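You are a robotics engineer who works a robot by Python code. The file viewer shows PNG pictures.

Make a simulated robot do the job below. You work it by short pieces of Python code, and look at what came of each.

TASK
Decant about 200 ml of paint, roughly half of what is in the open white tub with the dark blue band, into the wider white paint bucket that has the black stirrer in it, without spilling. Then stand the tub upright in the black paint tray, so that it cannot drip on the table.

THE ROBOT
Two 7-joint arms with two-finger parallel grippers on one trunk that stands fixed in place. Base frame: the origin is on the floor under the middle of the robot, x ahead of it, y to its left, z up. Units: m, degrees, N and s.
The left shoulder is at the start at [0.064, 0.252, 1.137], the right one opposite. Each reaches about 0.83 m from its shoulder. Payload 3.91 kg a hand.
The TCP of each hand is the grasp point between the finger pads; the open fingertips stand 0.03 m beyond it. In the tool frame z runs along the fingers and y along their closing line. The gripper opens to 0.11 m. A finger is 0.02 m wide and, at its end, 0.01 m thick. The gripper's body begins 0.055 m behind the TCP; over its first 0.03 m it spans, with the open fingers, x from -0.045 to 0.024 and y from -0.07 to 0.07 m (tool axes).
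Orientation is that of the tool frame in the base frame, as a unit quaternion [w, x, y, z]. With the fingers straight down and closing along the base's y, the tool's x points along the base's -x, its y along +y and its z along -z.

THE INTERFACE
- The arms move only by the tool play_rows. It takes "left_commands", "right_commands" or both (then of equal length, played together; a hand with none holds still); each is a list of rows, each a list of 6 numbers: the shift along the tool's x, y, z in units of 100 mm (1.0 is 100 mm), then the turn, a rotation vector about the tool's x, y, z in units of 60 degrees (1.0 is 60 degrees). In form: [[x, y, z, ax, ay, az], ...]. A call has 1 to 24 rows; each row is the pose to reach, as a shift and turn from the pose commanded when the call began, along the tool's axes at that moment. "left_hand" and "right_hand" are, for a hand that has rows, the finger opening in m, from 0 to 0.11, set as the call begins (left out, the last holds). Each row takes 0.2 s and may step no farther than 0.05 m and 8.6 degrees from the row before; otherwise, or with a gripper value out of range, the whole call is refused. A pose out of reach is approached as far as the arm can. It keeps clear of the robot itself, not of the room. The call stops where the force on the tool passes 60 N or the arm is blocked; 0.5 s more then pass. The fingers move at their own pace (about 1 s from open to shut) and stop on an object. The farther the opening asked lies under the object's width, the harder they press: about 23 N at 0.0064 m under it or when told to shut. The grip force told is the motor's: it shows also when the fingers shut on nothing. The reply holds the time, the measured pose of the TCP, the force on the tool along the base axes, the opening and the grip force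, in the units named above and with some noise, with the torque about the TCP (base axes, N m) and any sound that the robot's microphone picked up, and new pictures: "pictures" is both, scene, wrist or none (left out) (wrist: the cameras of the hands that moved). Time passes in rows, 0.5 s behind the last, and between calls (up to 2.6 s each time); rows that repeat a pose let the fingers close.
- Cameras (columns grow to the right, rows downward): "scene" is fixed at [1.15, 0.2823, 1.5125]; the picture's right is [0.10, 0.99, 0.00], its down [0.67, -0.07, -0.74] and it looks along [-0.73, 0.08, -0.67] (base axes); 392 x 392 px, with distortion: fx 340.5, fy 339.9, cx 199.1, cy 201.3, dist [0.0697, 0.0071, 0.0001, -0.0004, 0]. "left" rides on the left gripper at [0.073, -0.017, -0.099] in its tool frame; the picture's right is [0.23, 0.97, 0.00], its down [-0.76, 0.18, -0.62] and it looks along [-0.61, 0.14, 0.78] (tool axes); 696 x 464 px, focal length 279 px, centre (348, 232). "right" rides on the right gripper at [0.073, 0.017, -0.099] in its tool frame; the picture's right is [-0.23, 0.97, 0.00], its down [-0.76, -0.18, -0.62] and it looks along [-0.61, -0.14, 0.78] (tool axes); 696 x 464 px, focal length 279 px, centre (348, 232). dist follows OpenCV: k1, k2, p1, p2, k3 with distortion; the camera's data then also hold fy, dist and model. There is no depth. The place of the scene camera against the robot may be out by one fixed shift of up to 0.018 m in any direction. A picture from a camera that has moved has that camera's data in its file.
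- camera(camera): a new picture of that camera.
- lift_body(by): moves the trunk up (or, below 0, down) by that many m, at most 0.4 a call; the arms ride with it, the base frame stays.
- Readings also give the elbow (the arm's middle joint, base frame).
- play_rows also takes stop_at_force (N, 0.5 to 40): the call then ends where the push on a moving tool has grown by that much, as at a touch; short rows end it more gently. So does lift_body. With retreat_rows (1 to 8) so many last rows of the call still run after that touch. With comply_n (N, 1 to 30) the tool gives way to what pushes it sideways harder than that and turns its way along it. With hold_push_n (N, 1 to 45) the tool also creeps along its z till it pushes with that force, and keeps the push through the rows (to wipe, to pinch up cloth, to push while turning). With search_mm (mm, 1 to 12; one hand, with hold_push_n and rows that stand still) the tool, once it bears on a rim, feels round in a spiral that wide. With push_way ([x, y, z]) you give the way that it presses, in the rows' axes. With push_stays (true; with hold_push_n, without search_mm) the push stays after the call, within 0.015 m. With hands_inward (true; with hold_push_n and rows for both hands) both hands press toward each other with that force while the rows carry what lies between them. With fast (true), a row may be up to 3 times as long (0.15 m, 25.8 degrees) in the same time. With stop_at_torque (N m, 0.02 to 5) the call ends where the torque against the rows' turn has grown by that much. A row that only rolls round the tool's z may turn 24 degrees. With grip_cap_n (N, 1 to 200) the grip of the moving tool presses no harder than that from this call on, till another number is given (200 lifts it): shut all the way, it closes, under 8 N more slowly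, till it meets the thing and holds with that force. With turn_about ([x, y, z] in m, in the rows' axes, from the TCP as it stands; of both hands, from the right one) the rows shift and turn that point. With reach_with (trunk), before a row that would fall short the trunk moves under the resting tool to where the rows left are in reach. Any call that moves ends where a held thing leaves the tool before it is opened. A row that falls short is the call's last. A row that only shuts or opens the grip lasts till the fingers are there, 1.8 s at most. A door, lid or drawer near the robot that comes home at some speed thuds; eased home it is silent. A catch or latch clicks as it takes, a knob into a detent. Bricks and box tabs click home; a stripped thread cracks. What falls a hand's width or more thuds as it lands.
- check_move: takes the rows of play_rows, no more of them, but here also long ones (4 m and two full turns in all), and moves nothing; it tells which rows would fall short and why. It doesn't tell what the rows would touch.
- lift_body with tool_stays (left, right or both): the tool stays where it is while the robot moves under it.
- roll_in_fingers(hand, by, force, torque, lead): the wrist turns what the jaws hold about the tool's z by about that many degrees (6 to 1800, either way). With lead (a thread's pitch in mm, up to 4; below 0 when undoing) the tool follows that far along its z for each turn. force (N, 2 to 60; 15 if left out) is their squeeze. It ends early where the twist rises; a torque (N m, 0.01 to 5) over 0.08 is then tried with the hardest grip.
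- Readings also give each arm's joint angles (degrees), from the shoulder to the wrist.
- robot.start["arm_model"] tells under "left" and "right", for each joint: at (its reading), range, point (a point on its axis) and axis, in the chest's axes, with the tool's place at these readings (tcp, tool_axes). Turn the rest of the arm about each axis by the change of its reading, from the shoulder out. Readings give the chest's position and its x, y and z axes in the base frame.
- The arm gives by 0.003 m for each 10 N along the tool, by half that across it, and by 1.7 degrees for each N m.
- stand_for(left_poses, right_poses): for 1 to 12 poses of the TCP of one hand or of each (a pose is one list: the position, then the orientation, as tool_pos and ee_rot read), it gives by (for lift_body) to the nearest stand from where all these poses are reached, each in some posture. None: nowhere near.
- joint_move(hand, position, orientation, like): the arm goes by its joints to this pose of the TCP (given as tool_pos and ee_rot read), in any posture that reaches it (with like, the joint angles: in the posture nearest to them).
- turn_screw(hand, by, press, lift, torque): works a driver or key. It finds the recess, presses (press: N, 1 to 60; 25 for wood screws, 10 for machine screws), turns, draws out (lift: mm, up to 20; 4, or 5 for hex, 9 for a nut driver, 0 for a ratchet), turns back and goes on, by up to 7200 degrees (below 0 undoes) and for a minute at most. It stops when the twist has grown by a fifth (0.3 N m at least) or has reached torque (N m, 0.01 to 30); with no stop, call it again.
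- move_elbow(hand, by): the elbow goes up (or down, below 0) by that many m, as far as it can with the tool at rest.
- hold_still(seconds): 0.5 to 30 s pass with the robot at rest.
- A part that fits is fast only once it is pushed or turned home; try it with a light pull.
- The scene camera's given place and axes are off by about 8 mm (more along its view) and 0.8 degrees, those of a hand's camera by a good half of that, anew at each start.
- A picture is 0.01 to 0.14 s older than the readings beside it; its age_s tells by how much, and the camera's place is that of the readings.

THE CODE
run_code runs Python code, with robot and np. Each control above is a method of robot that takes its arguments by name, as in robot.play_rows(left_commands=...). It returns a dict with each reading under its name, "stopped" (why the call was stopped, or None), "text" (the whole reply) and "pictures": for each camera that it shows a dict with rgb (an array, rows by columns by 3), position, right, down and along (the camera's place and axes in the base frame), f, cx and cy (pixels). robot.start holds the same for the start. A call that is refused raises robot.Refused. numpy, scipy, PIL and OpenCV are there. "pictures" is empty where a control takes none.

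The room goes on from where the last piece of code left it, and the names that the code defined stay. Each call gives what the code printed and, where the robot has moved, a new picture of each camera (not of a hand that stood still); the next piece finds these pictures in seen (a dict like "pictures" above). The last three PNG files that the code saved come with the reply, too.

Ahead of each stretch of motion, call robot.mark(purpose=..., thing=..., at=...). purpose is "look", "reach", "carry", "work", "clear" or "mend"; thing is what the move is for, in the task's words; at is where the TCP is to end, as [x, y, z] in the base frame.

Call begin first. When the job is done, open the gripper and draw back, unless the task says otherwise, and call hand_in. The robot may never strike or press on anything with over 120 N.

Request:
begin()

```text
The code runs in /workdir/runs/start0.
t: 0.0
left_tool_pos: [0.3402, 0.4883, 1.1954]
left_ee_rot: [0.0, -0.001, 1.0, 0.001]
left_contact_force: [0.7, -0.1, -0.8]
left_torque: [0.02, -0.03, -0.01]
left_finger_gap: 0.11
left_gripper_force: 0.1
left_joint angles: [42.3, 119.2, 5.2, 104.1, 123.6, -102.5, 15.2]
left_elbow: [0.0463, 0.5408, 1.3033]
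right_tool_pos: [0.4289, 0.038, 1.2024]
right_ee_rot: [0.0, 0.0, 1.0, -0.001]
right_contact_force: [0.1, 0.4, 0.5]
right_torque: [0.0, -0.01, -0.04]
right_finger_gap: 0.11
right_gripper_force: 0.0
right_joint angles: [135.6, 1.4, -67.5, 78.8, -74.4, 115.2, -95.4]
right_elbow: [0.3755, -0.2333, 1.257]
trunk travel left (down, up): [-0.4, 0.114]
chest position: [0.0455, -0.0007, 1.1452]
chest axes: [[0.8926, 0.0004, -0.4508], [-0.0004, 1.0, 0.0], [0.4508, 0.0002, 0.8926]]
at 0 s; pictures: scene, right, left
```

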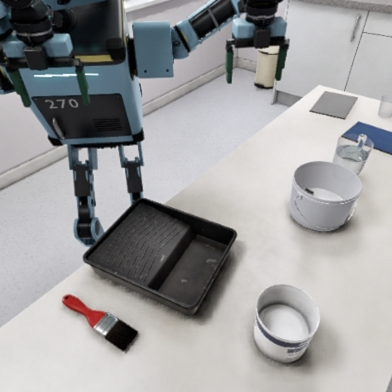

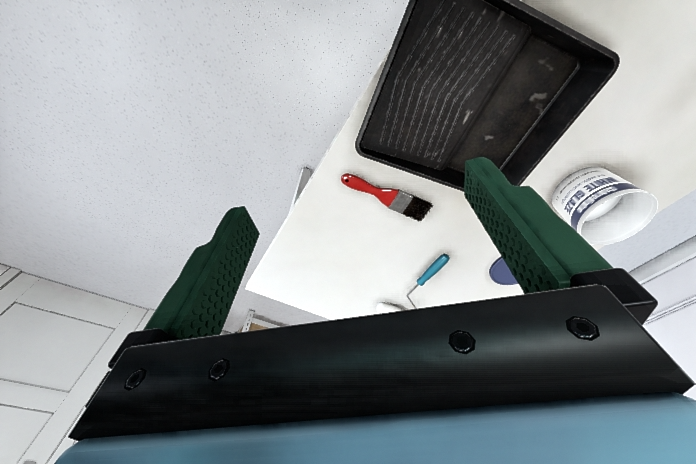

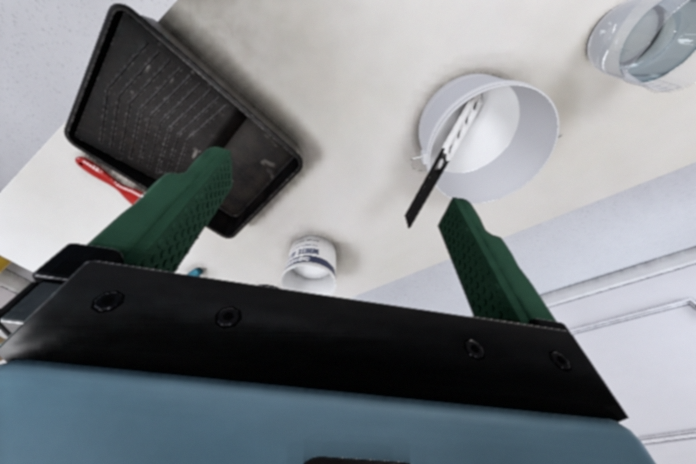

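```python
from PIL import Image
import cv2, json
S=robot.start
print(S.keys())
for k,p in S['pictures'].items():
    print(k,{a:(b if a!='rgb' else b.shape) for a,b in p.items()})
print(S['arm_model'])
def up(p,box,name,s=4):
    im=Image.fromarray(p['rgb'] if isinstance(p,dict) else p).crop(box)
    im=im.resize((im.width*s,im.height*s),Image.BICUBIC); im.save(name)
P0=S['pictures']
up(P0['scene'],(0,0,392,392),'a.png',3)
up(P0['left'],(380,40,600,260),'b.png',5)
up(P0['right'],(520,130,696,280),'c.png',6)
```

```text
dict_keys(['stopped', 'text', 't', 'left_tool_pos', 'left_ee_rot', 'left_contact_force', 'left_torque', 'left_finger_gap', 'left_gripper_force', 'left_joint angles', 'left_elbow', 'right_tool_pos', 'right_ee_rot', 'right_contact_force', 'right_torque', 'right_finger_gap', 'right_gripper_force', 'right_joint angles', 'right_elbow', 'trunk travel left (down, up)', 'chest position', 'chest axes', 'pictures', 'arm_model'])
scene {'position': array([1.15  , 0.2823, 1.5125]), 'right': array([0.1029, 0.9947, 0.    ]), 'down': array([ 0.6707, -0.0694, -0.7384]), 'along': array([-0.7345,  0.076 , -0.6743]), 'f': 340.5, 'cx': 199.1, 'cy': 201.3, 'fy': 339.9, 'dist': array([ 0.0697,  0.0071,  0.0001, -0.0004,  0.    ]), 'model': 'radial', 'age_s': 0.113, 'rgb': (392, 392, 3)}
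right {'position': array([0.3565, 0.0559, 1.3023]), 'right': array([2.264e-01, 9.740e-01, 1.000e-04]), 'down': array([ 0.7607, -0.177 ,  0.6245]), 'along': array([ 0.6083, -0.1414, -0.7809]), 'f': 279.0, 'cx': 348.0, 'cy': 232.0, 'age_s': 0.044, 'rgb': (464, 696, 3)}
left {'position': array([0.267 , 0.4732, 1.2947]), 'right': array([-2.288e-01,  9.734e-01, -1.000e-04]), 'down': array([0.762 , 0.1792, 0.6222]), 'along': array([ 0.6057,  0.1424, -0.7828]), 'f': 279.0, 'cx': 348.0, 'cy': 232.0, 'age_s': 0.023, 'rgb': (464, 696, 3)}
{'left': {'at': [42.29, 119.23, 5.17, 104.11, 123.57, -102.53, 15.2], 'range': [[-66.0, 170.0], [-23.0, 147.0], [-147.0, 147.0], [2.0, 144.0], [-164.0, 164.0], [-115.0, 115.0], [-172.0, 172.0]], 'point': [[0.02, 0.182, 0.0], [0.02, 0.252, 0.0], [-0.0128, 0.3391, 0.0361], [-0.0688, 0.5411, 0.1421], [-0.0003, 0.5411, 0.2187], [0.1549, 0.4877, 0.3479], [0.1797, 0.4877, 0.2988]], 'axis': [[0.0, -1.0, 0.0], [0.7397, 0.0, 0.6729], [0.3286, -0.8726, -0.3613], [0.6515, 0.4864, -0.5822], [-0.7432, 0.2554, -0.6184], [-0.2335, -0.9652, -0.118], [-0.4508, 0.0, 0.8926]], 'slides': [False, False, False, False, False, False, False], 'tcp': [0.2406, 0.4877, 0.1783], 'tool_axes': [[-0.8926, -0.0005, -0.4508], [-0.0005, 1.0, -0.0002], [0.4508, 0.0, -0.8926]]}, 'right': {'at': [135.56, 1.41, -67.49, 78.8, -74.43, 115.16, -95.36], 'range': [[-66.0, 170.0], [-23.0, 147.0], [-147.0, 147.0], [2.0, 144.0], [-164.0, 164.0], [-115.0, 115.0], [-172.0, 172.0]], 'point': [[0.02, -0.182, 0.0], [0.02, -0.252, 0.0], [0.0899, -0.2545, 0.0713], [0.2452, -0.2325, 0.2461], [0.2559, -0.15, 0.3064], [0.2315, 0.0383, 0.3937], [0.2563, 0.0383, 0.3446]], 'axis': [[0.0, -1.0, 0.0], [0.7139, 0.0, -0.7002], [0.7, -0.0246, 0.7137], [-0.6661, -0.3827, 0.6401], [-0.1166, 0.9012, 0.4175], [-0.8884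, 0.0933, -0.4495], [0.4514, 0.0, -0.8923]], 'slides': [False, False, False, False, False, False, False], 'tcp': [0.3173, 0.0383, 0.2241], 'tool_axes': [[-0.8923, -0.0002, -0.4514], [-0.0002, 1.0, -0.0001], [0.4514, 0.0, -0.8923]]}}
at 0 s; pictures: a.png, b.png, c.png
```

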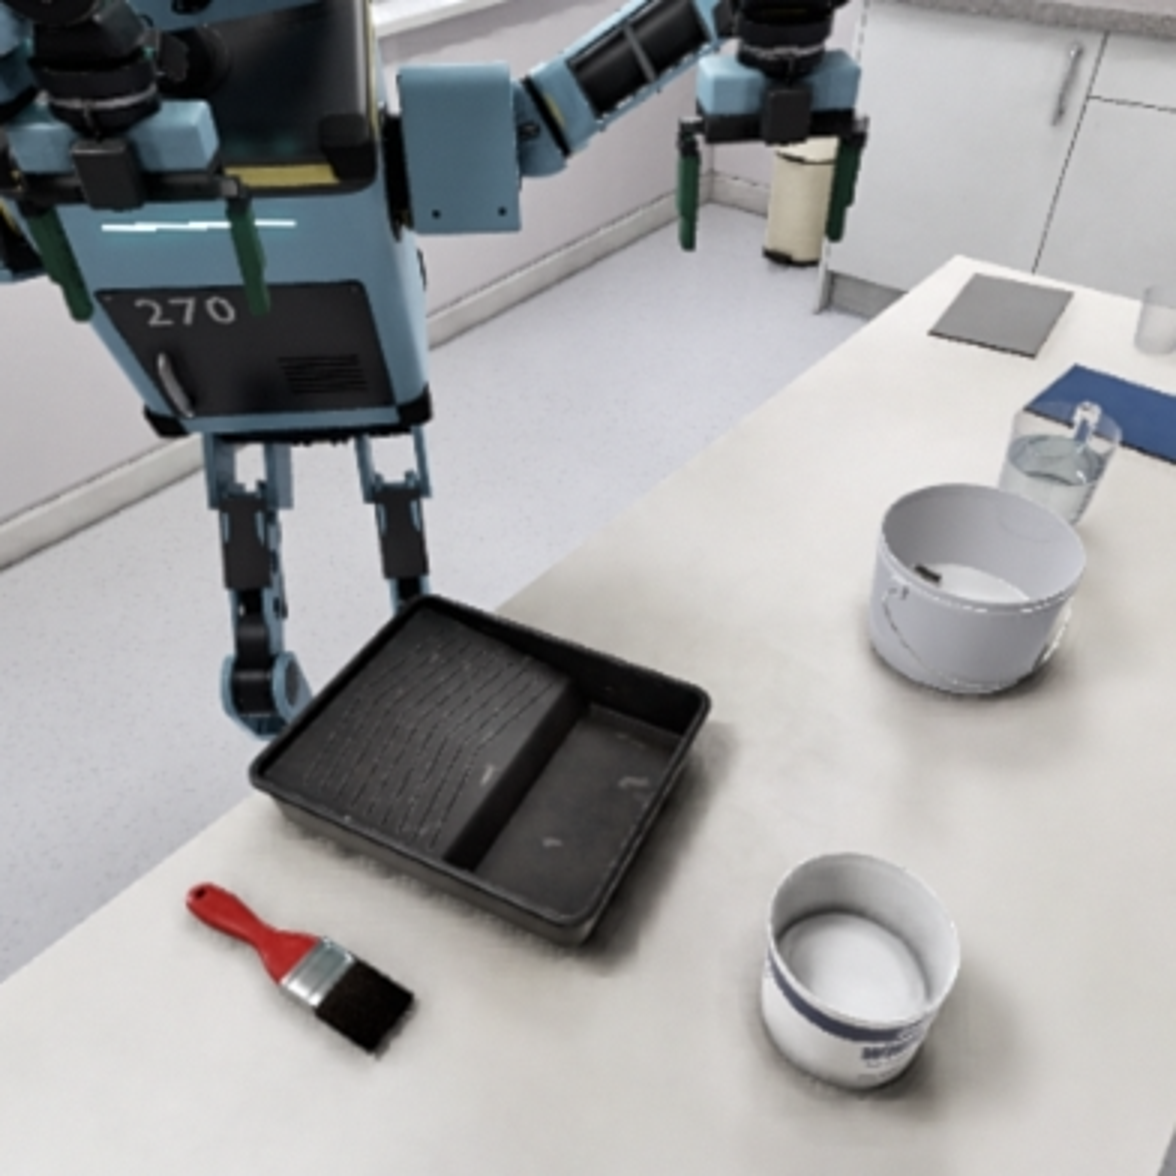

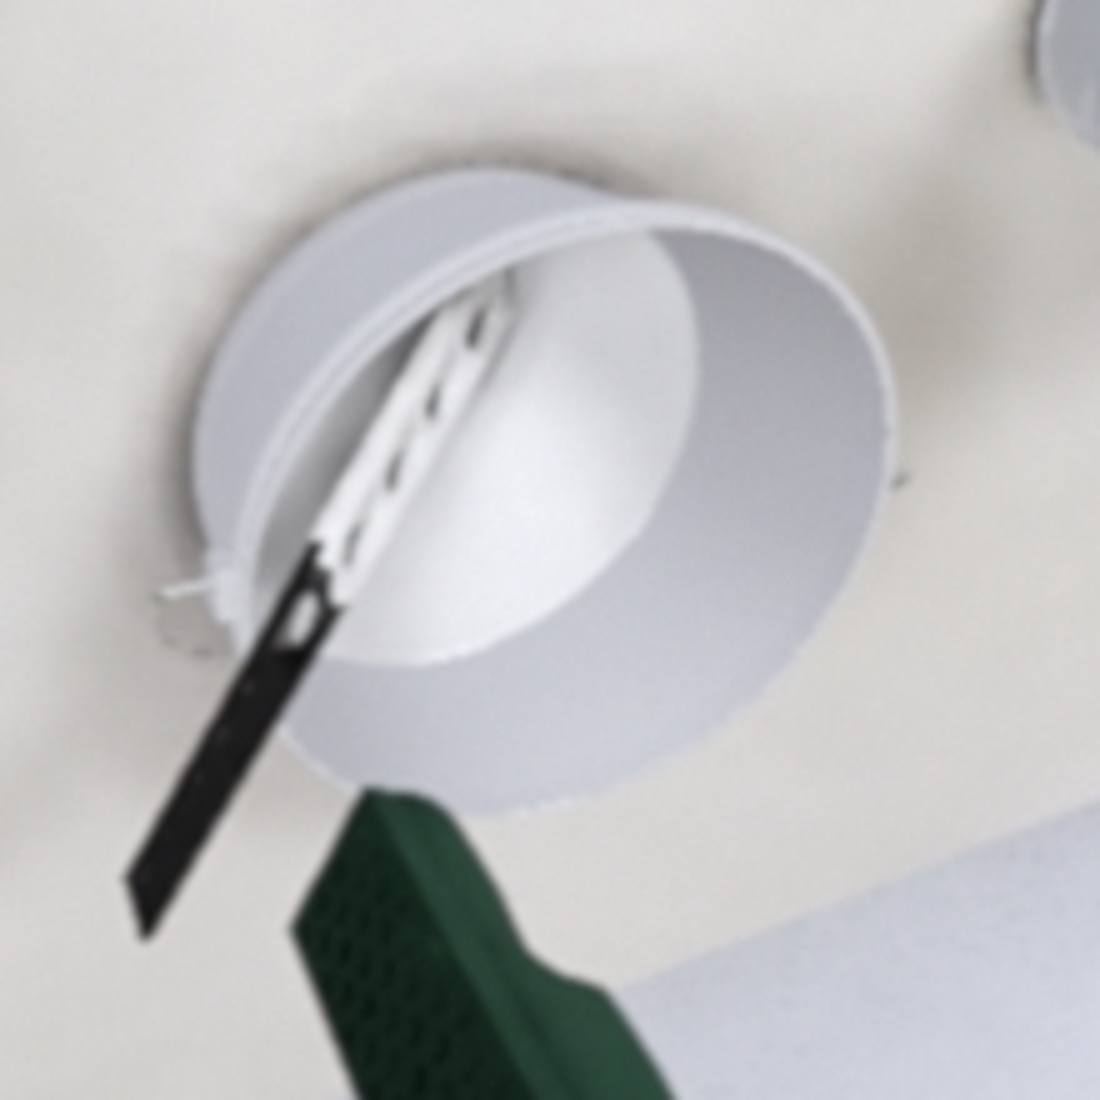

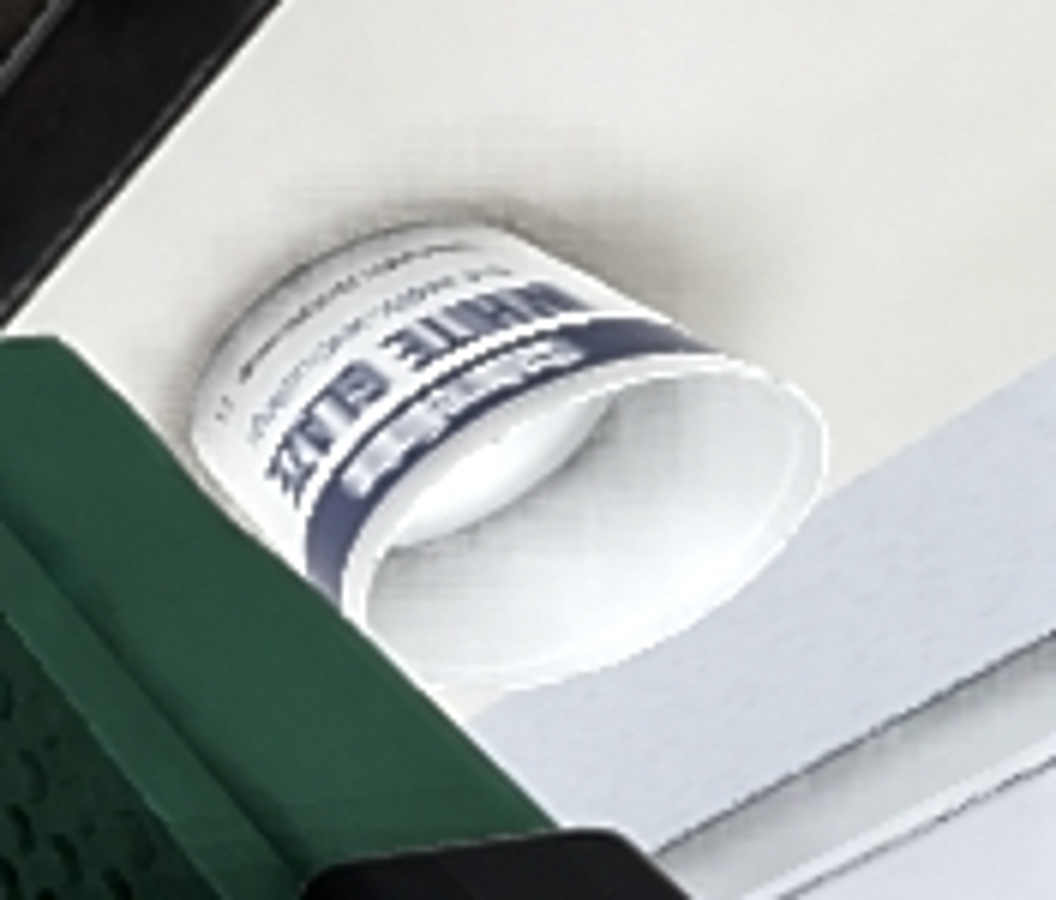

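```python
def avg(cam,n=6):
    ps=[robot.camera(camera=cam) for i in range(n)]
    p=dict(ps[0]['pictures'][cam]); p['rgb']=np.mean([q['pictures'][cam]['rgb'].astype(float) for q in ps],0).round().astype(np.uint8)
    return p
A={c:avg(c) for c in ['scene','left','right']}
from PIL import ImageDraw
def grid(p,box,name,s=8,step=10,pts=None,gain=None):
    a=p['rgb'] if isinstance(p,dict) else p
    if gain is not None:
        a=np.clip((a.astype(float)-gain[0])/(gain[1]-gain[0])*255,0,255).astype(np.uint8)
    im=Image.fromarray(a).crop(box)
    im=im.resize((im.width*s,im.height*s),Image.BICUBIC)
    d=ImageDraw.Draw(im)
    if step:
        for x in range((box[0]//step+1)*step,box[2],step):
            X=(x-box[0]+.5)*s; d.line([(X,0),(X,8)],fill=(255,0,0)); d.text((X+2,8),str(x),fill=(255,0,0))
            for y in range((box[1]//step+1)*step,box[3],step):
                Y=(y-box[1]+.5)*s; d.ellipse([X-1,Y-1,X+1,Y+1],fill=(255,0,0))
        for y in range((box[1]//step+1)*step,box[3],step):
            Y=(y-box[1]+.5)*s; d.line([(0,Y),(8,Y)],fill=(255,0,0)); d.text((10,Y-4),str(y),fill=(255,0,0))
    if pts is not None:
        for col,pp in pts:
            for u,v in pp:
                X=(u-box[0]+.5)*s;Y=(v-box[1]+.5)*s
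                d.ellipse([X-1.5,Y-1.5,X+1.5,Y+1.5],fill=col)
    im.save(name)
grid(A['scene'],(240,270,340,375),'a.png',10)
grid(A['scene'],(275,140,380,245),'b.png',10)
grid(A['left'],(265,220,355,305),'c.png',11)
```

```text
at 0 s; pictures: a.png, b.png, c.png
```

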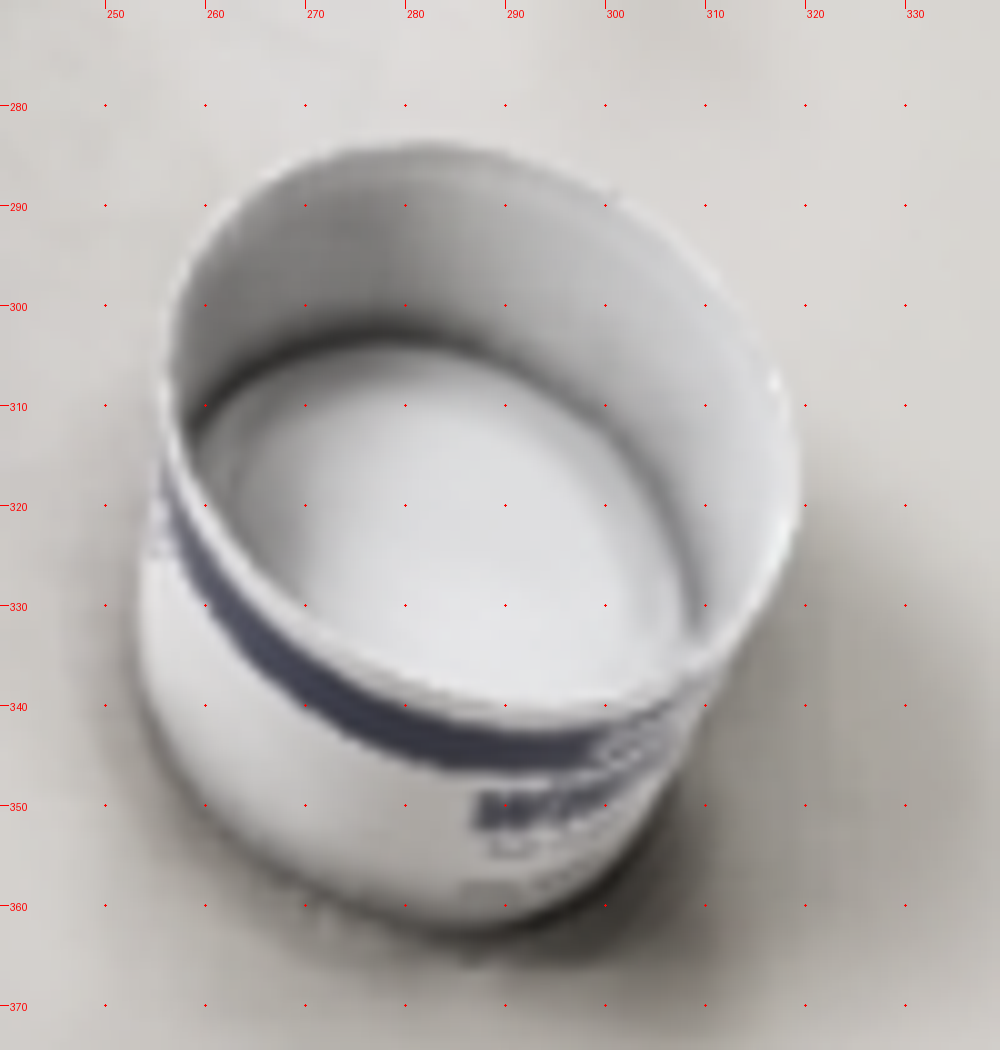

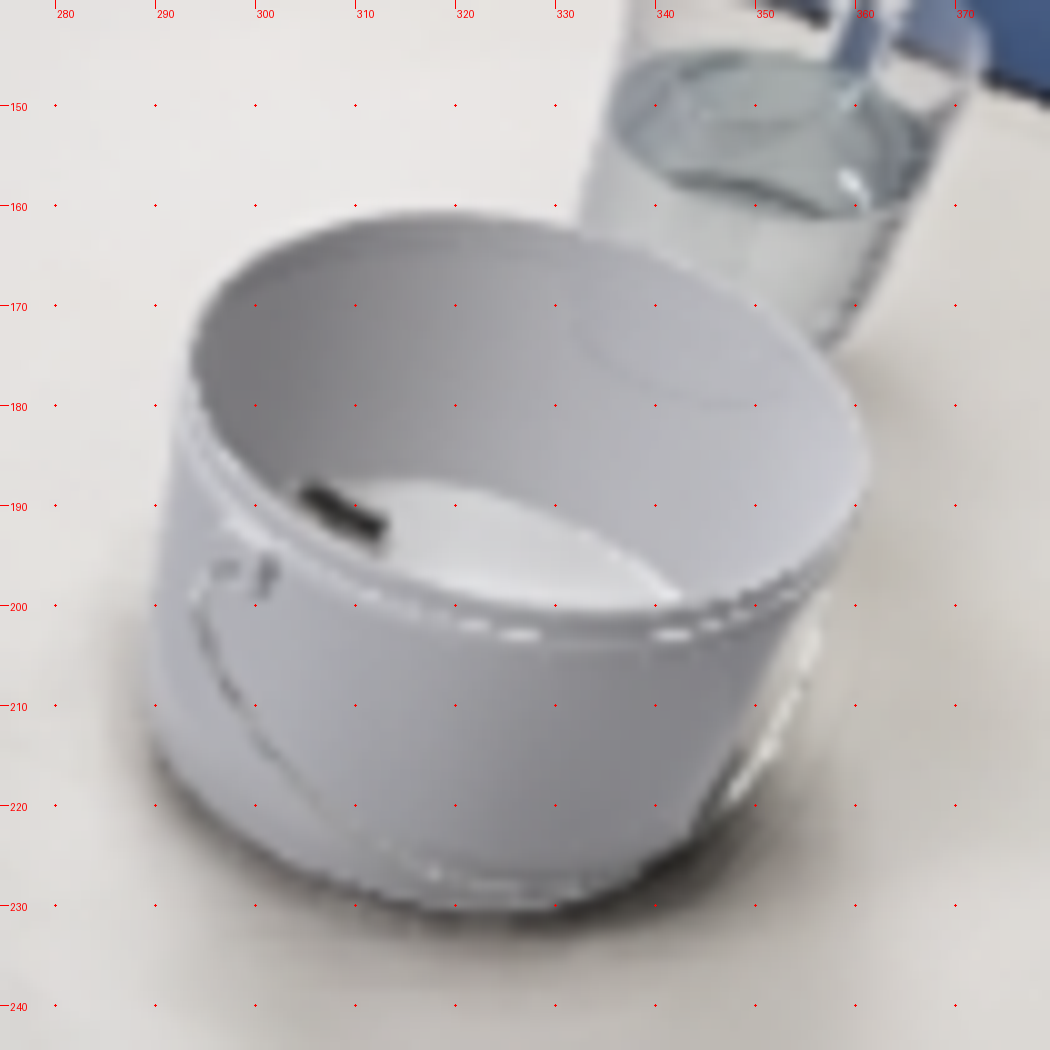

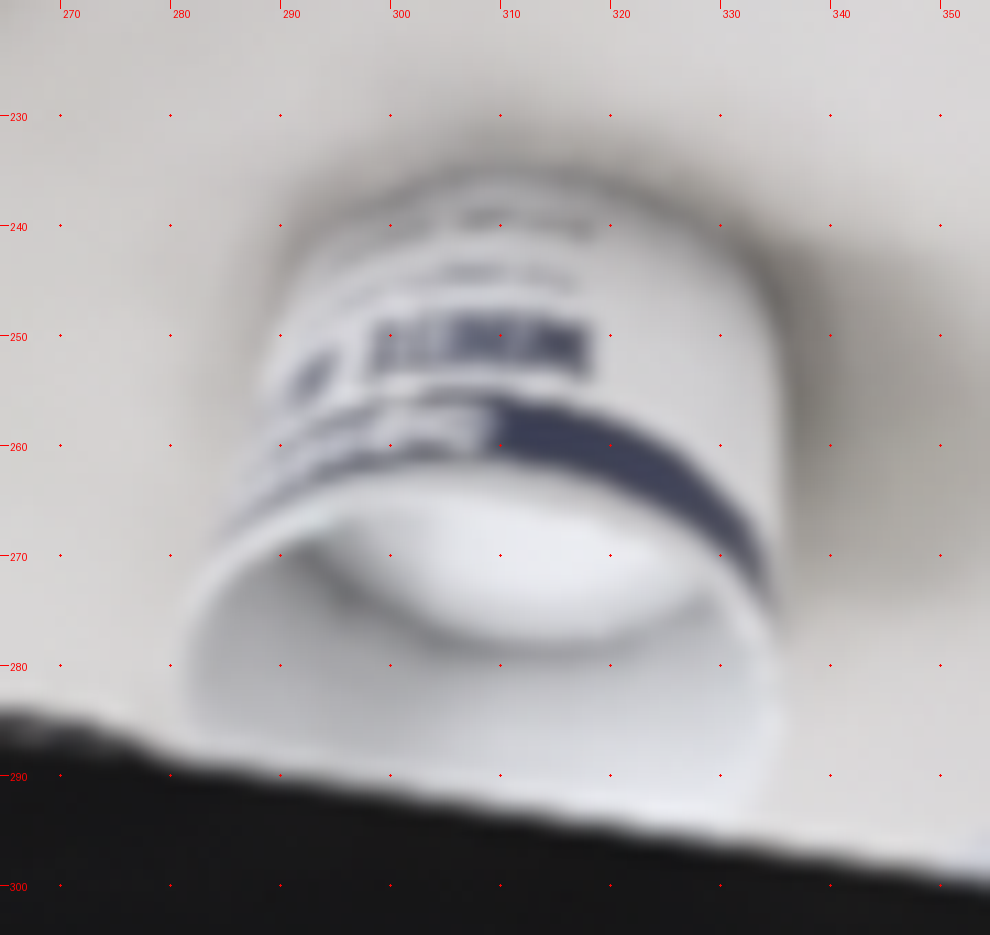

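```python
grid(A['right'],(540,155,670,260),'a.png',9,gain=(100,255))
grid(A['left'],(395,60,575,235),'b.png',6)
grid(A['scene'],(50,185,250,360),'c.png',6,gain=(0,200))
```

```text
at 0 s; pictures: a.png, b.png, c.png
```

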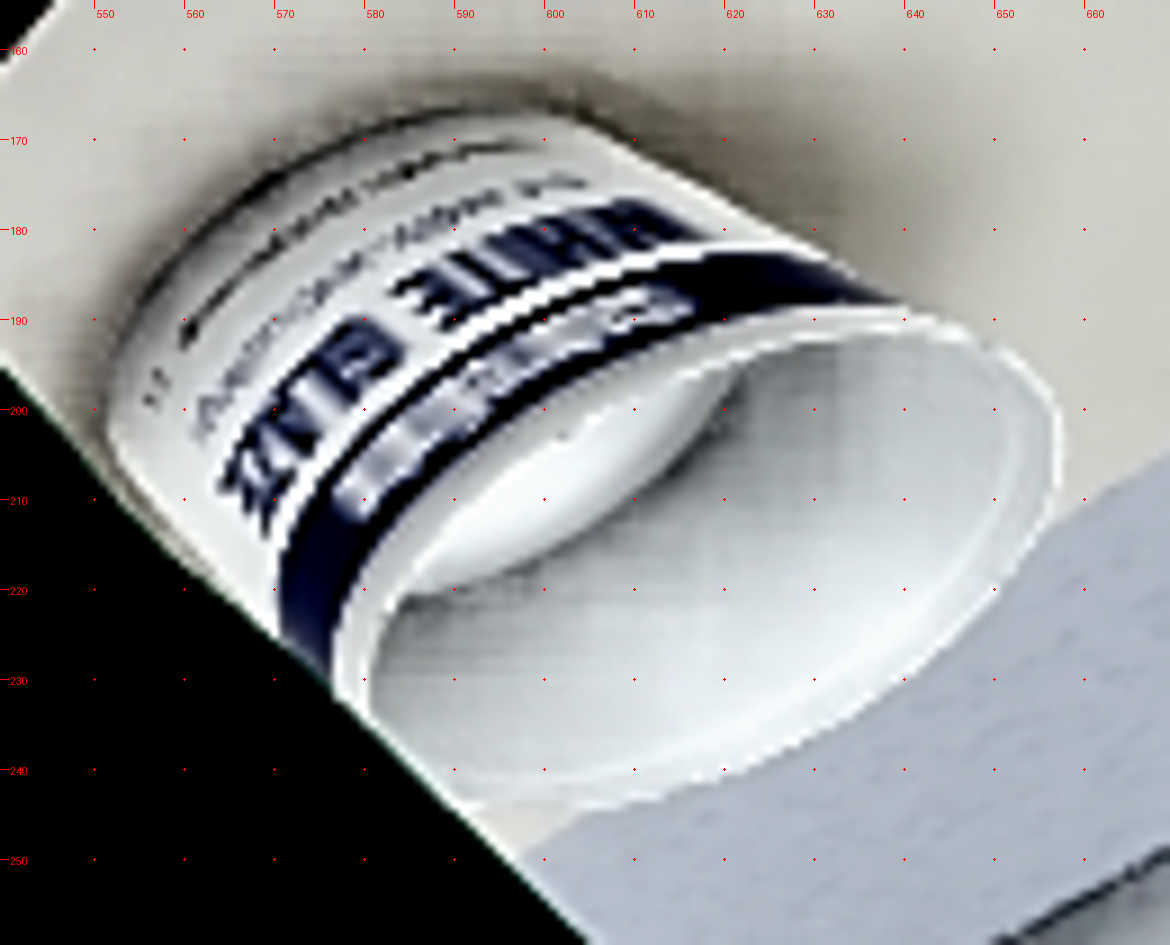

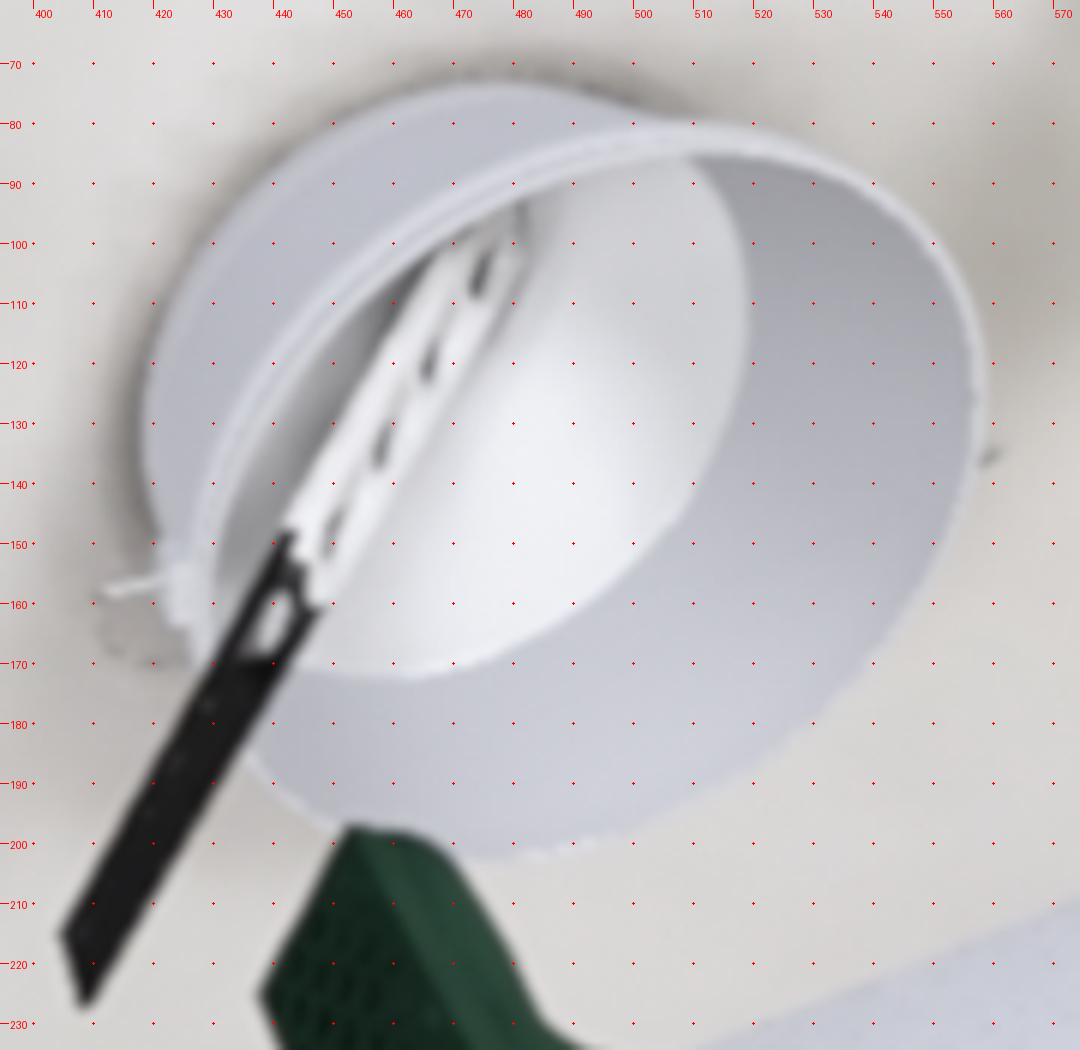

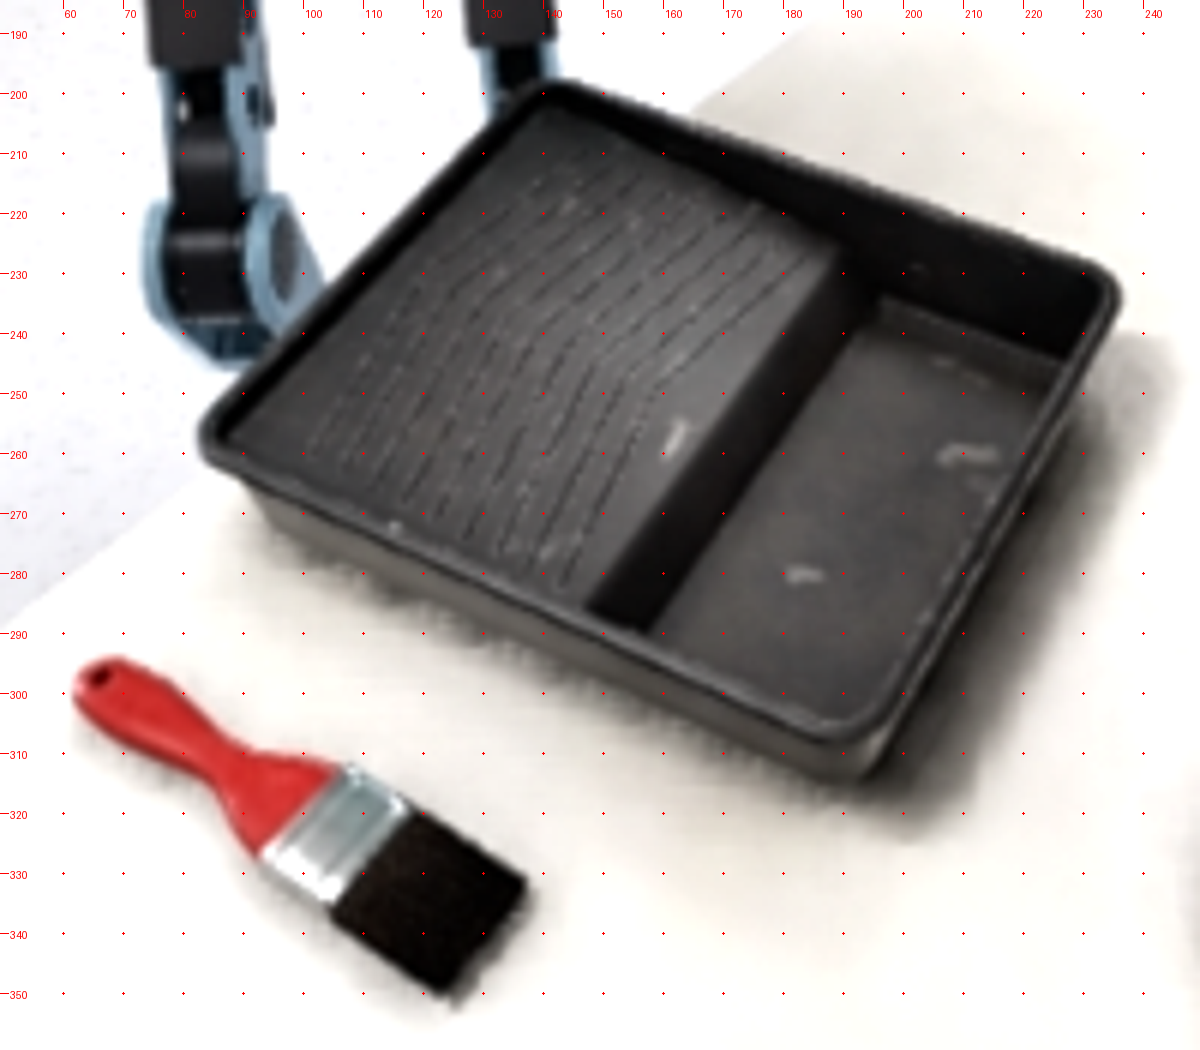

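```python
grid(A['right'],(330,0,630,240),'a.png',4,step=20,gain=(0,160))
grid(A['left'],(50,0,320,250),'b.png',4,step=20,gain=(0,160))
grid(A['scene'],(0,0,310,120),'c.png',4,step=10)
```

```text
at 0 s; pictures: a.png, b.png, c.png
```

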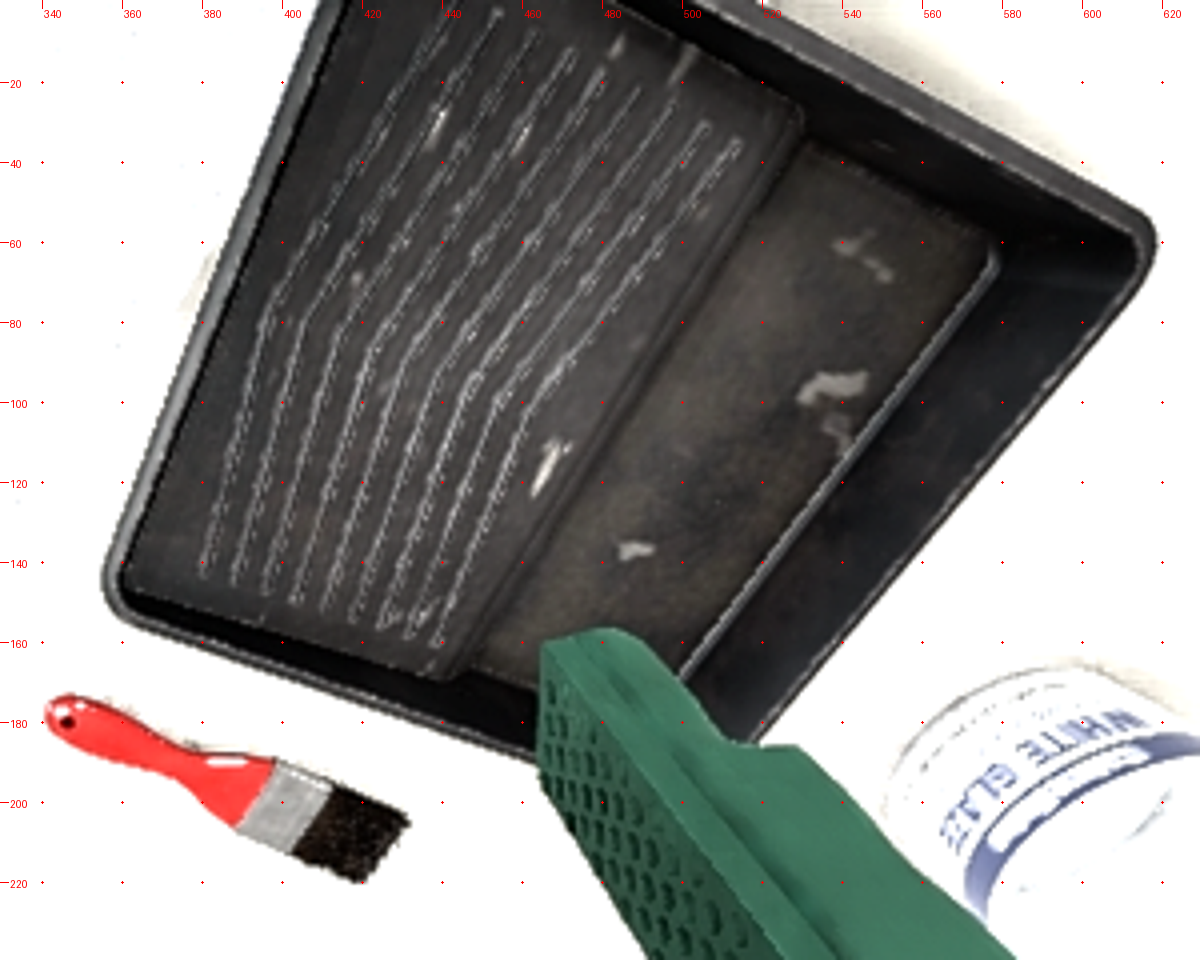

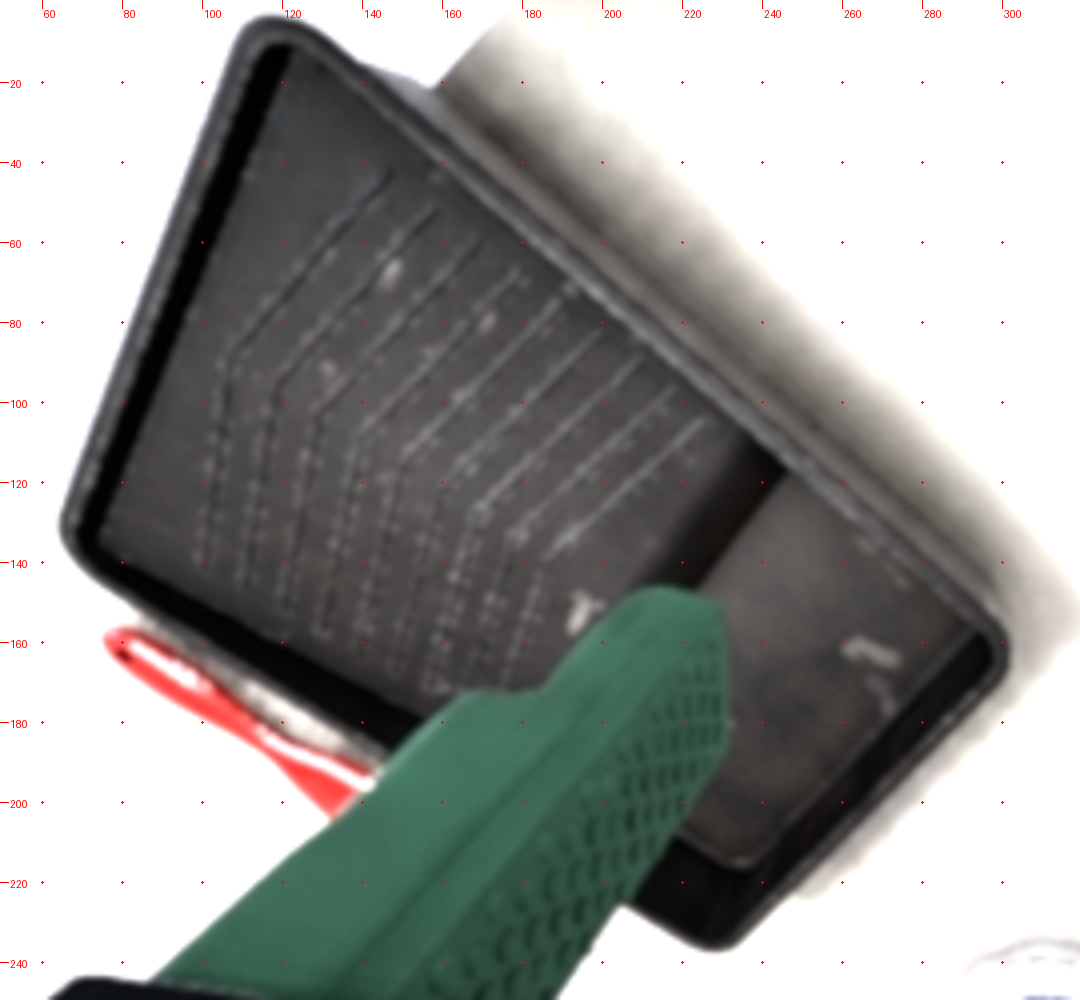

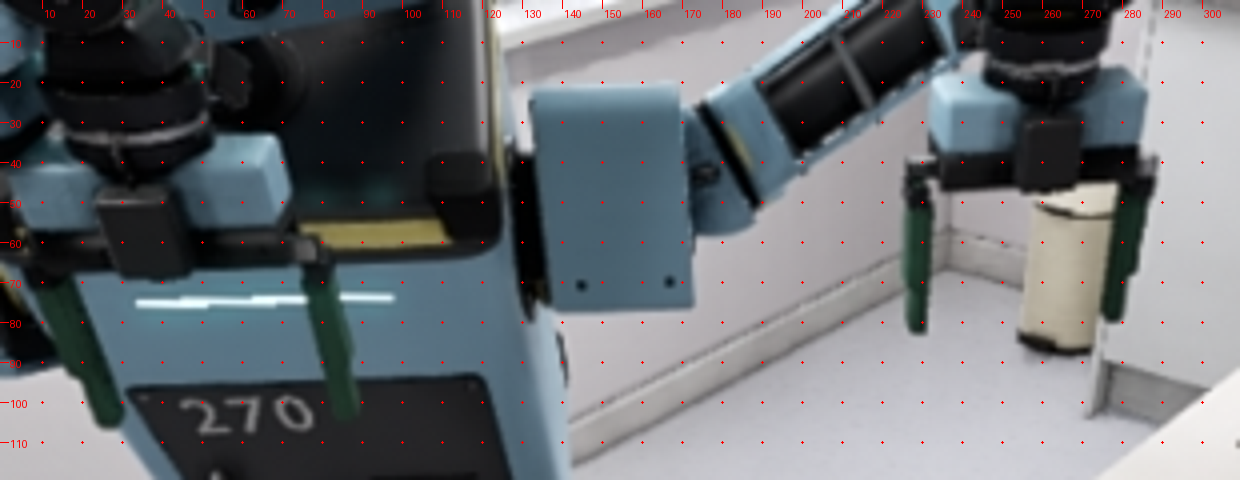

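```python
from scipy.spatial.transform import Rotation as Rot
from scipy.optimize import least_squares
def camR(p): return np.array([p['right'],p['down'],p['along']],float)
def adj(p,d):
    q=dict(p); R=camR(p)
    U,_,Vt=np.linalg.svd(R); R=U@Vt
    R=Rot.from_rotvec(d[3:]).as_matrix()@R
    q['position']=np.array(p['position'])+camR(p).T@d[:3]; q['right'],q['down'],q['along']=R
    return q
def proj(p,X):
    X=np.atleast_2d(X); c=(X-p['position'])@camR(p).T
    x=c[:,0]/c[:,2];y=c[:,1]/c[:,2]
    if 'dist' in p:
        k1,k2,p1,p2,k3=p['dist'];r2=x*x+y*y;g=1+k1*r2+k2*r2*r2
        x,y=x*g+2*p1*x*y+p2*(r2+2*x*x),y*g+p1*(r2+2*y*y)+2*p2*x*y
    return np.c_[p['f']*x+p['cx'],p.get('fy',p['f'])*y+p['cy']]
def ray(p,uv):
    uv=np.atleast_2d(np.array(uv,float))
    x=(uv[:,0]-p['cx'])/p['f'];y=(uv[:,1]-p['cy'])/p.get('fy',p['f'])
    if 'dist' in p:
        n=cv2.undistortPoints(np.c_[x,y][:,None],np.eye(3),np.array(p['dist']))[:,0];x,y=n.T
    d=np.c_[x,y,np.ones(len(x))]@camR(p); return d/np.linalg.norm(d,axis=1)[:,None]
def onz(p,uv,z):
    d=ray(p,uv); t=(z-p['position'][2])/d[:,2]; return p['position']+d*t[:,None]
def tri(obs):
    M=np.zeros((3,3));b=np.zeros(3)
    for p,uv in obs:
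        d=ray(p,uv)[0];Q=np.eye(3)-np.outer(d,d);M+=Q;b+=Q@p['position']
    return np.linalg.solve(M,b)
th=np.linspace(0,2*np.pi,361)
def circ(c,r,R=np.eye(3),th=th): return np.array(c)+ (r*np.c_[np.cos(th),np.sin(th),0*th])@R.T
def cdist(p,C,uv):
    q=proj(p,C); uv=np.array(uv,float)
    a=q[:-1];b=q[1:];ab=b-a;L=(ab**2).sum(1)
    t=np.clip(((uv[:,None]-a)*ab).sum(2)/L,0,1); n=a+t[...,None]*ab; dd=np.linalg.norm(uv[:,None]-n,axis=2)
    i=dd.argmin(1);k=np.arange(len(uv)); e=uv-n[k,i]
    return dd[k,i]*np.sign(e[:,0]*ab[i,1]-e[:,1]*ab[i,0])
LM={'hole':dict(scene=(66,297.3),right=(346.2,179.7),left=(80.3,163)),
's2':dict(scene=(183.3,280),right=(488.3,136.8)),
's3':dict(scene=(210.5,260),right=(538,95.5),left=(267,162)),
's4':dict(scene=(162,257.5),right=(466.7,116),left=(194.5,152)),
's5':dict(scene=(144.3,218.5),right=(438.5,31),left=(147.5,67.5)),
's6':dict(scene=(133,229.5),right=(418.5,69),left=(131.5,91.5)),
'f1':dict(scene=(92.5,327),right=(388.5,206.5)),
'f2':dict(scene=(106,312),right=(398,190.5)),
'stir':dict(scene=(308.7,190.7),left=(406.5,221))}
for k,o in LM.items():
    X=tri([(A[c],uv) for c,uv in o.items()]); print(k,X.round(3),[ (proj(A[c],X)[0]-uv).round(1) for c,uv in o.items()])
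tips=[((.3402,.4883-.06,1.1654),(229,82)),((.3402,.4883+.06,1.1654),(278,79)),((.4289,.038-.06,1.1724),(27,105)),((.4289,.038+.06,1.1724),(86,103.5))]
for X,uv in tips: print(proj(A['scene'],np.array(X)),uv)
CI={'trim':dict(scene=[(256,305),(258,297),(263,290),(270,285.5),(281,283.5),(292,285.5),(302,290),(311,297),(317,306),(319.5,317),(318,325),(313,333),(305,339),(295,340.5),(285,339.3),(275,335),(266,328),(259,318)],
  right=[(657.3,204),(655,197),(648,192),(640,190.3),(630,191.5),(615,196),(600,203.5),(588,214),(581,222),(579.5,230),(605,244),(620,241),(635,233.7),(648,223),(655,214)],
  left=[(281,280),(283,274),(290,268),(300,264),(310,264),(320,266.5),(330,273),(335,281),(335,289)]),
'tbase':dict(scene=[(254,338),(257,346),(263,353),(272,359),(280,361.7),(288,362.3),(296,360),(302,355.5)],
  right=[(552,196),(556,187),(563,179.5),(572,173),(583,168.5),(594,166.5),(602,167.7)],
  left=[(294,241),(302,236.5),(310,234.7),(320,236),(328,240),(333,245)]),
'tliq':dict(scene=[(259,313),(264,308),(271,304.8),(279,303.6),(288,305.5),(296,309.7),(303,316),(307,323),(309,331)],
  right=[(622,197),(617,204),(610,210),(600,216.5),(590,220),(585,220.8)],
  left=[(293,269),(298,273.7),(305,277.3),(313,278.5),(321,277.3),(328,274)]),
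'brim':dict(scene=[(293.3,175),(296,168),(303,163),(311,161),(320,160.5),(332,162),(343,166.5),(353,173),(359,179.5),(361.5,186),(359,193),(352,198.5),(343,200.7),(332,200.7),(320,199),(310,195.5),(300,189),(295,182)],
  left=[(558.5,125),(556,108),(548,95),(535,86),(520,82.5),(505,82.5),(490,86),(470,95),(450,111),(437,128),(429.5,148),(436,186),(446,195),(480,203),(500,199),(520,189),(538,174),(550,156),(556,141)]),
'bbase':dict(scene=[(290,214),(294,220),(302,225.5),(312,229),(322,230.5),(332,229.7),(340,226)],
  left=[(418,130),(420,115),(426,102),(436,90),(450,80),(465,74.5),(480,73),(492,75)]),
'bliq':dict(scene=[(310,187.7),(318,187.3),(326,189.2),(334,193),(342,198.7)],
  left=[(510,87),(516,97),(519,112),(517,128),(510,142),(498,156),(483,166.5),(467,172),(452,172)])}
cams=['scene','right','left']
def unpack(x):
    C={c:adj(A[c],x[6*i:6*i+6]) for i,c in enumerate(cams)}
    g=x[18:]
    tx,ty,zt,tzr,trr,trb,tzl,bx,by,bzr,brr,brb,bzl=g[:13]
    ci={'trim':((tx,ty,tzr),trr),'tbase':((tx,ty,zt),trb),'tliq':((tx,ty,tzl),trb+(trr-trb)*(tzl-zt)/(tzr-zt)-.002),
        'brim':((bx,by,bzr),brr),'bbase':((bx,by,zt),brb),'bliq':((bx,by,bzl),brb+(brr-brb)*(bzl-zt)/(bzr-zt)-.002)}
    return C,ci,g[13:].reshape(-1,3)
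def res(x):
    C,ci,X=unpack(x);r=[]
    r+=list(x[:3]/[.009,.009,.013])+list(x[3:6]/.009)
    for i in (6,12): r+=list(x[i:i+3]/.003)+list(x[i+3:i+6]/.005)
    for (k,o),Xi in zip(LM.items(),X):
        for c,uv in o.items(): r+=list((proj(C[c],Xi)[0]-uv)/.7)
    for Xi,uv in tips: r+=list((proj(C['scene'],np.array(Xi))[0]-uv)/1.2)
    for k,o in CI.items():
        for c,uv in o.items(): r+=list(cdist(C[c],circ(*ci[k]),uv)/1.0)
    return np.array(r)
X0=[tri([(A[c],uv) for c,uv in o.items()]) for k,o in LM.items()]
t0=tri([(A['scene'],(287,312)),(A['right'],(618,217))]);b0=tri([(A['scene'],(327,181)),(A['left'],(493,142))]);print(t0,b0)
x0=np.r_[np.zeros(18),t0[0],t0[1],t0[2]-.1,t0[2],.055,.052,t0[2]-.05,b0[0],b0[1],b0[2],.09,.085,b0[2]-.08,np.ravel(X0)]
sol=least_squares(res,x0,x_scale=.01)
C,ci,X=unpack(sol.x);print(sol.cost,len(sol.fun));print(sol.x[:18].round(4).reshape(3,6))
for k in ci: print(k,np.round(ci[k][0],4),round(ci[k][1],4))
for k,Xi in zip(LM,X): print(k,Xi.round(4))
print(np.sqrt(np.diag(np.linalg.inv(sol.jac.T@sol.jac)))[18:31].round(4))
```

```text
hole [ 0.639 -0.009  0.75 ] [array([-3.6, -0.3]), array([ 2. , -1.8]), array([2.2, 1. ])]
s2 [0.617 0.291 0.74 ] [array([-1.4,  0.7]), array([ 2.2, -0.9])]
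s3 [0.555 0.37  0.74 ] [array([-2.2, -0.3]), array([-0.1, -1.7]), array([2.8, 2.5])]
s4 [0.553 0.235 0.767] [array([-2.5, -0.4]), array([ 0.4, -2. ]), array([3.4, 2.6])]
s5 [0.412 0.185 0.783] [array([-2.5, -0.6]), array([ 1.3, -1.4]), array([4.9, 2.4])]
s6 [0.455 0.153 0.784] [array([-2.9, -0.6]), array([ 1.7, -1.6]), array([4.8, 2.2])]
f1 [0.73  0.071 0.753] [array([-2.3,  0.6]), array([ 1.9, -0.9])]
f2 [0.694 0.098 0.75 ] [array([-2. ,  0.5]), array([ 1.9, -0.9])]
stir [0.507 0.631 0.931] [array([-1.7,  0.6]), array([2.4, 1.4])]
[[224.40252135  80.03950308]] (229, 82)
[[272.65169846  77.60293315]] (278, 79)
[[ 20.25491903 101.20209211]] (27, 105)
[[79.61120671 99.56199306]] (86, 103.5)
[0.79267101 0.50547797 0.85066669] [0.37777389 0.74900519 0.8477487 ]
17.2806810342525 222
[[-0.0077 -0.0004 -0.0008 -0.0066  0.0061 -0.0017]
 [ 0.0002 -0.0024  0.0016 -0.0022  0.0022  0.0079]
 [-0.0001  0.0012  0.0006  0.0005  0.0053 -0.0014]]
trim [0.7837 0.4945 0.8552] 0.0649
tbase [0.7837 0.4945 0.7437] 0.0591
tliq [0.7837 0.4945 0.7831] 0.0591
brim [0.3867 0.7277 0.8745] 0.0965
bbase [0.3867 0.7277 0.7437] 0.0876
bliq [0.3867 0.7277 0.7725] 0.0875
hole [ 0.6353 -0.014   0.7548]
s2 [0.6097 0.2816 0.7448]
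s3 [0.5504 0.3625 0.7455]
s4 [0.5485 0.2285 0.7721]
s5 [0.4089 0.1788 0.7888]
s6 [0.4518 0.1464 0.7899]
f1 [0.7235 0.0643 0.7565]
f2 [0.6872 0.0908 0.7544]
stir [0.5028 0.6214 0.9378]
[0.0027 0.0025 0.0038 0.0031 0.0005 0.001  0.0037 0.0027 0.0032 0.0033
 0.0008 0.0011 0.0044]
at 0 s; pictures: none, as the robot has not moved
```

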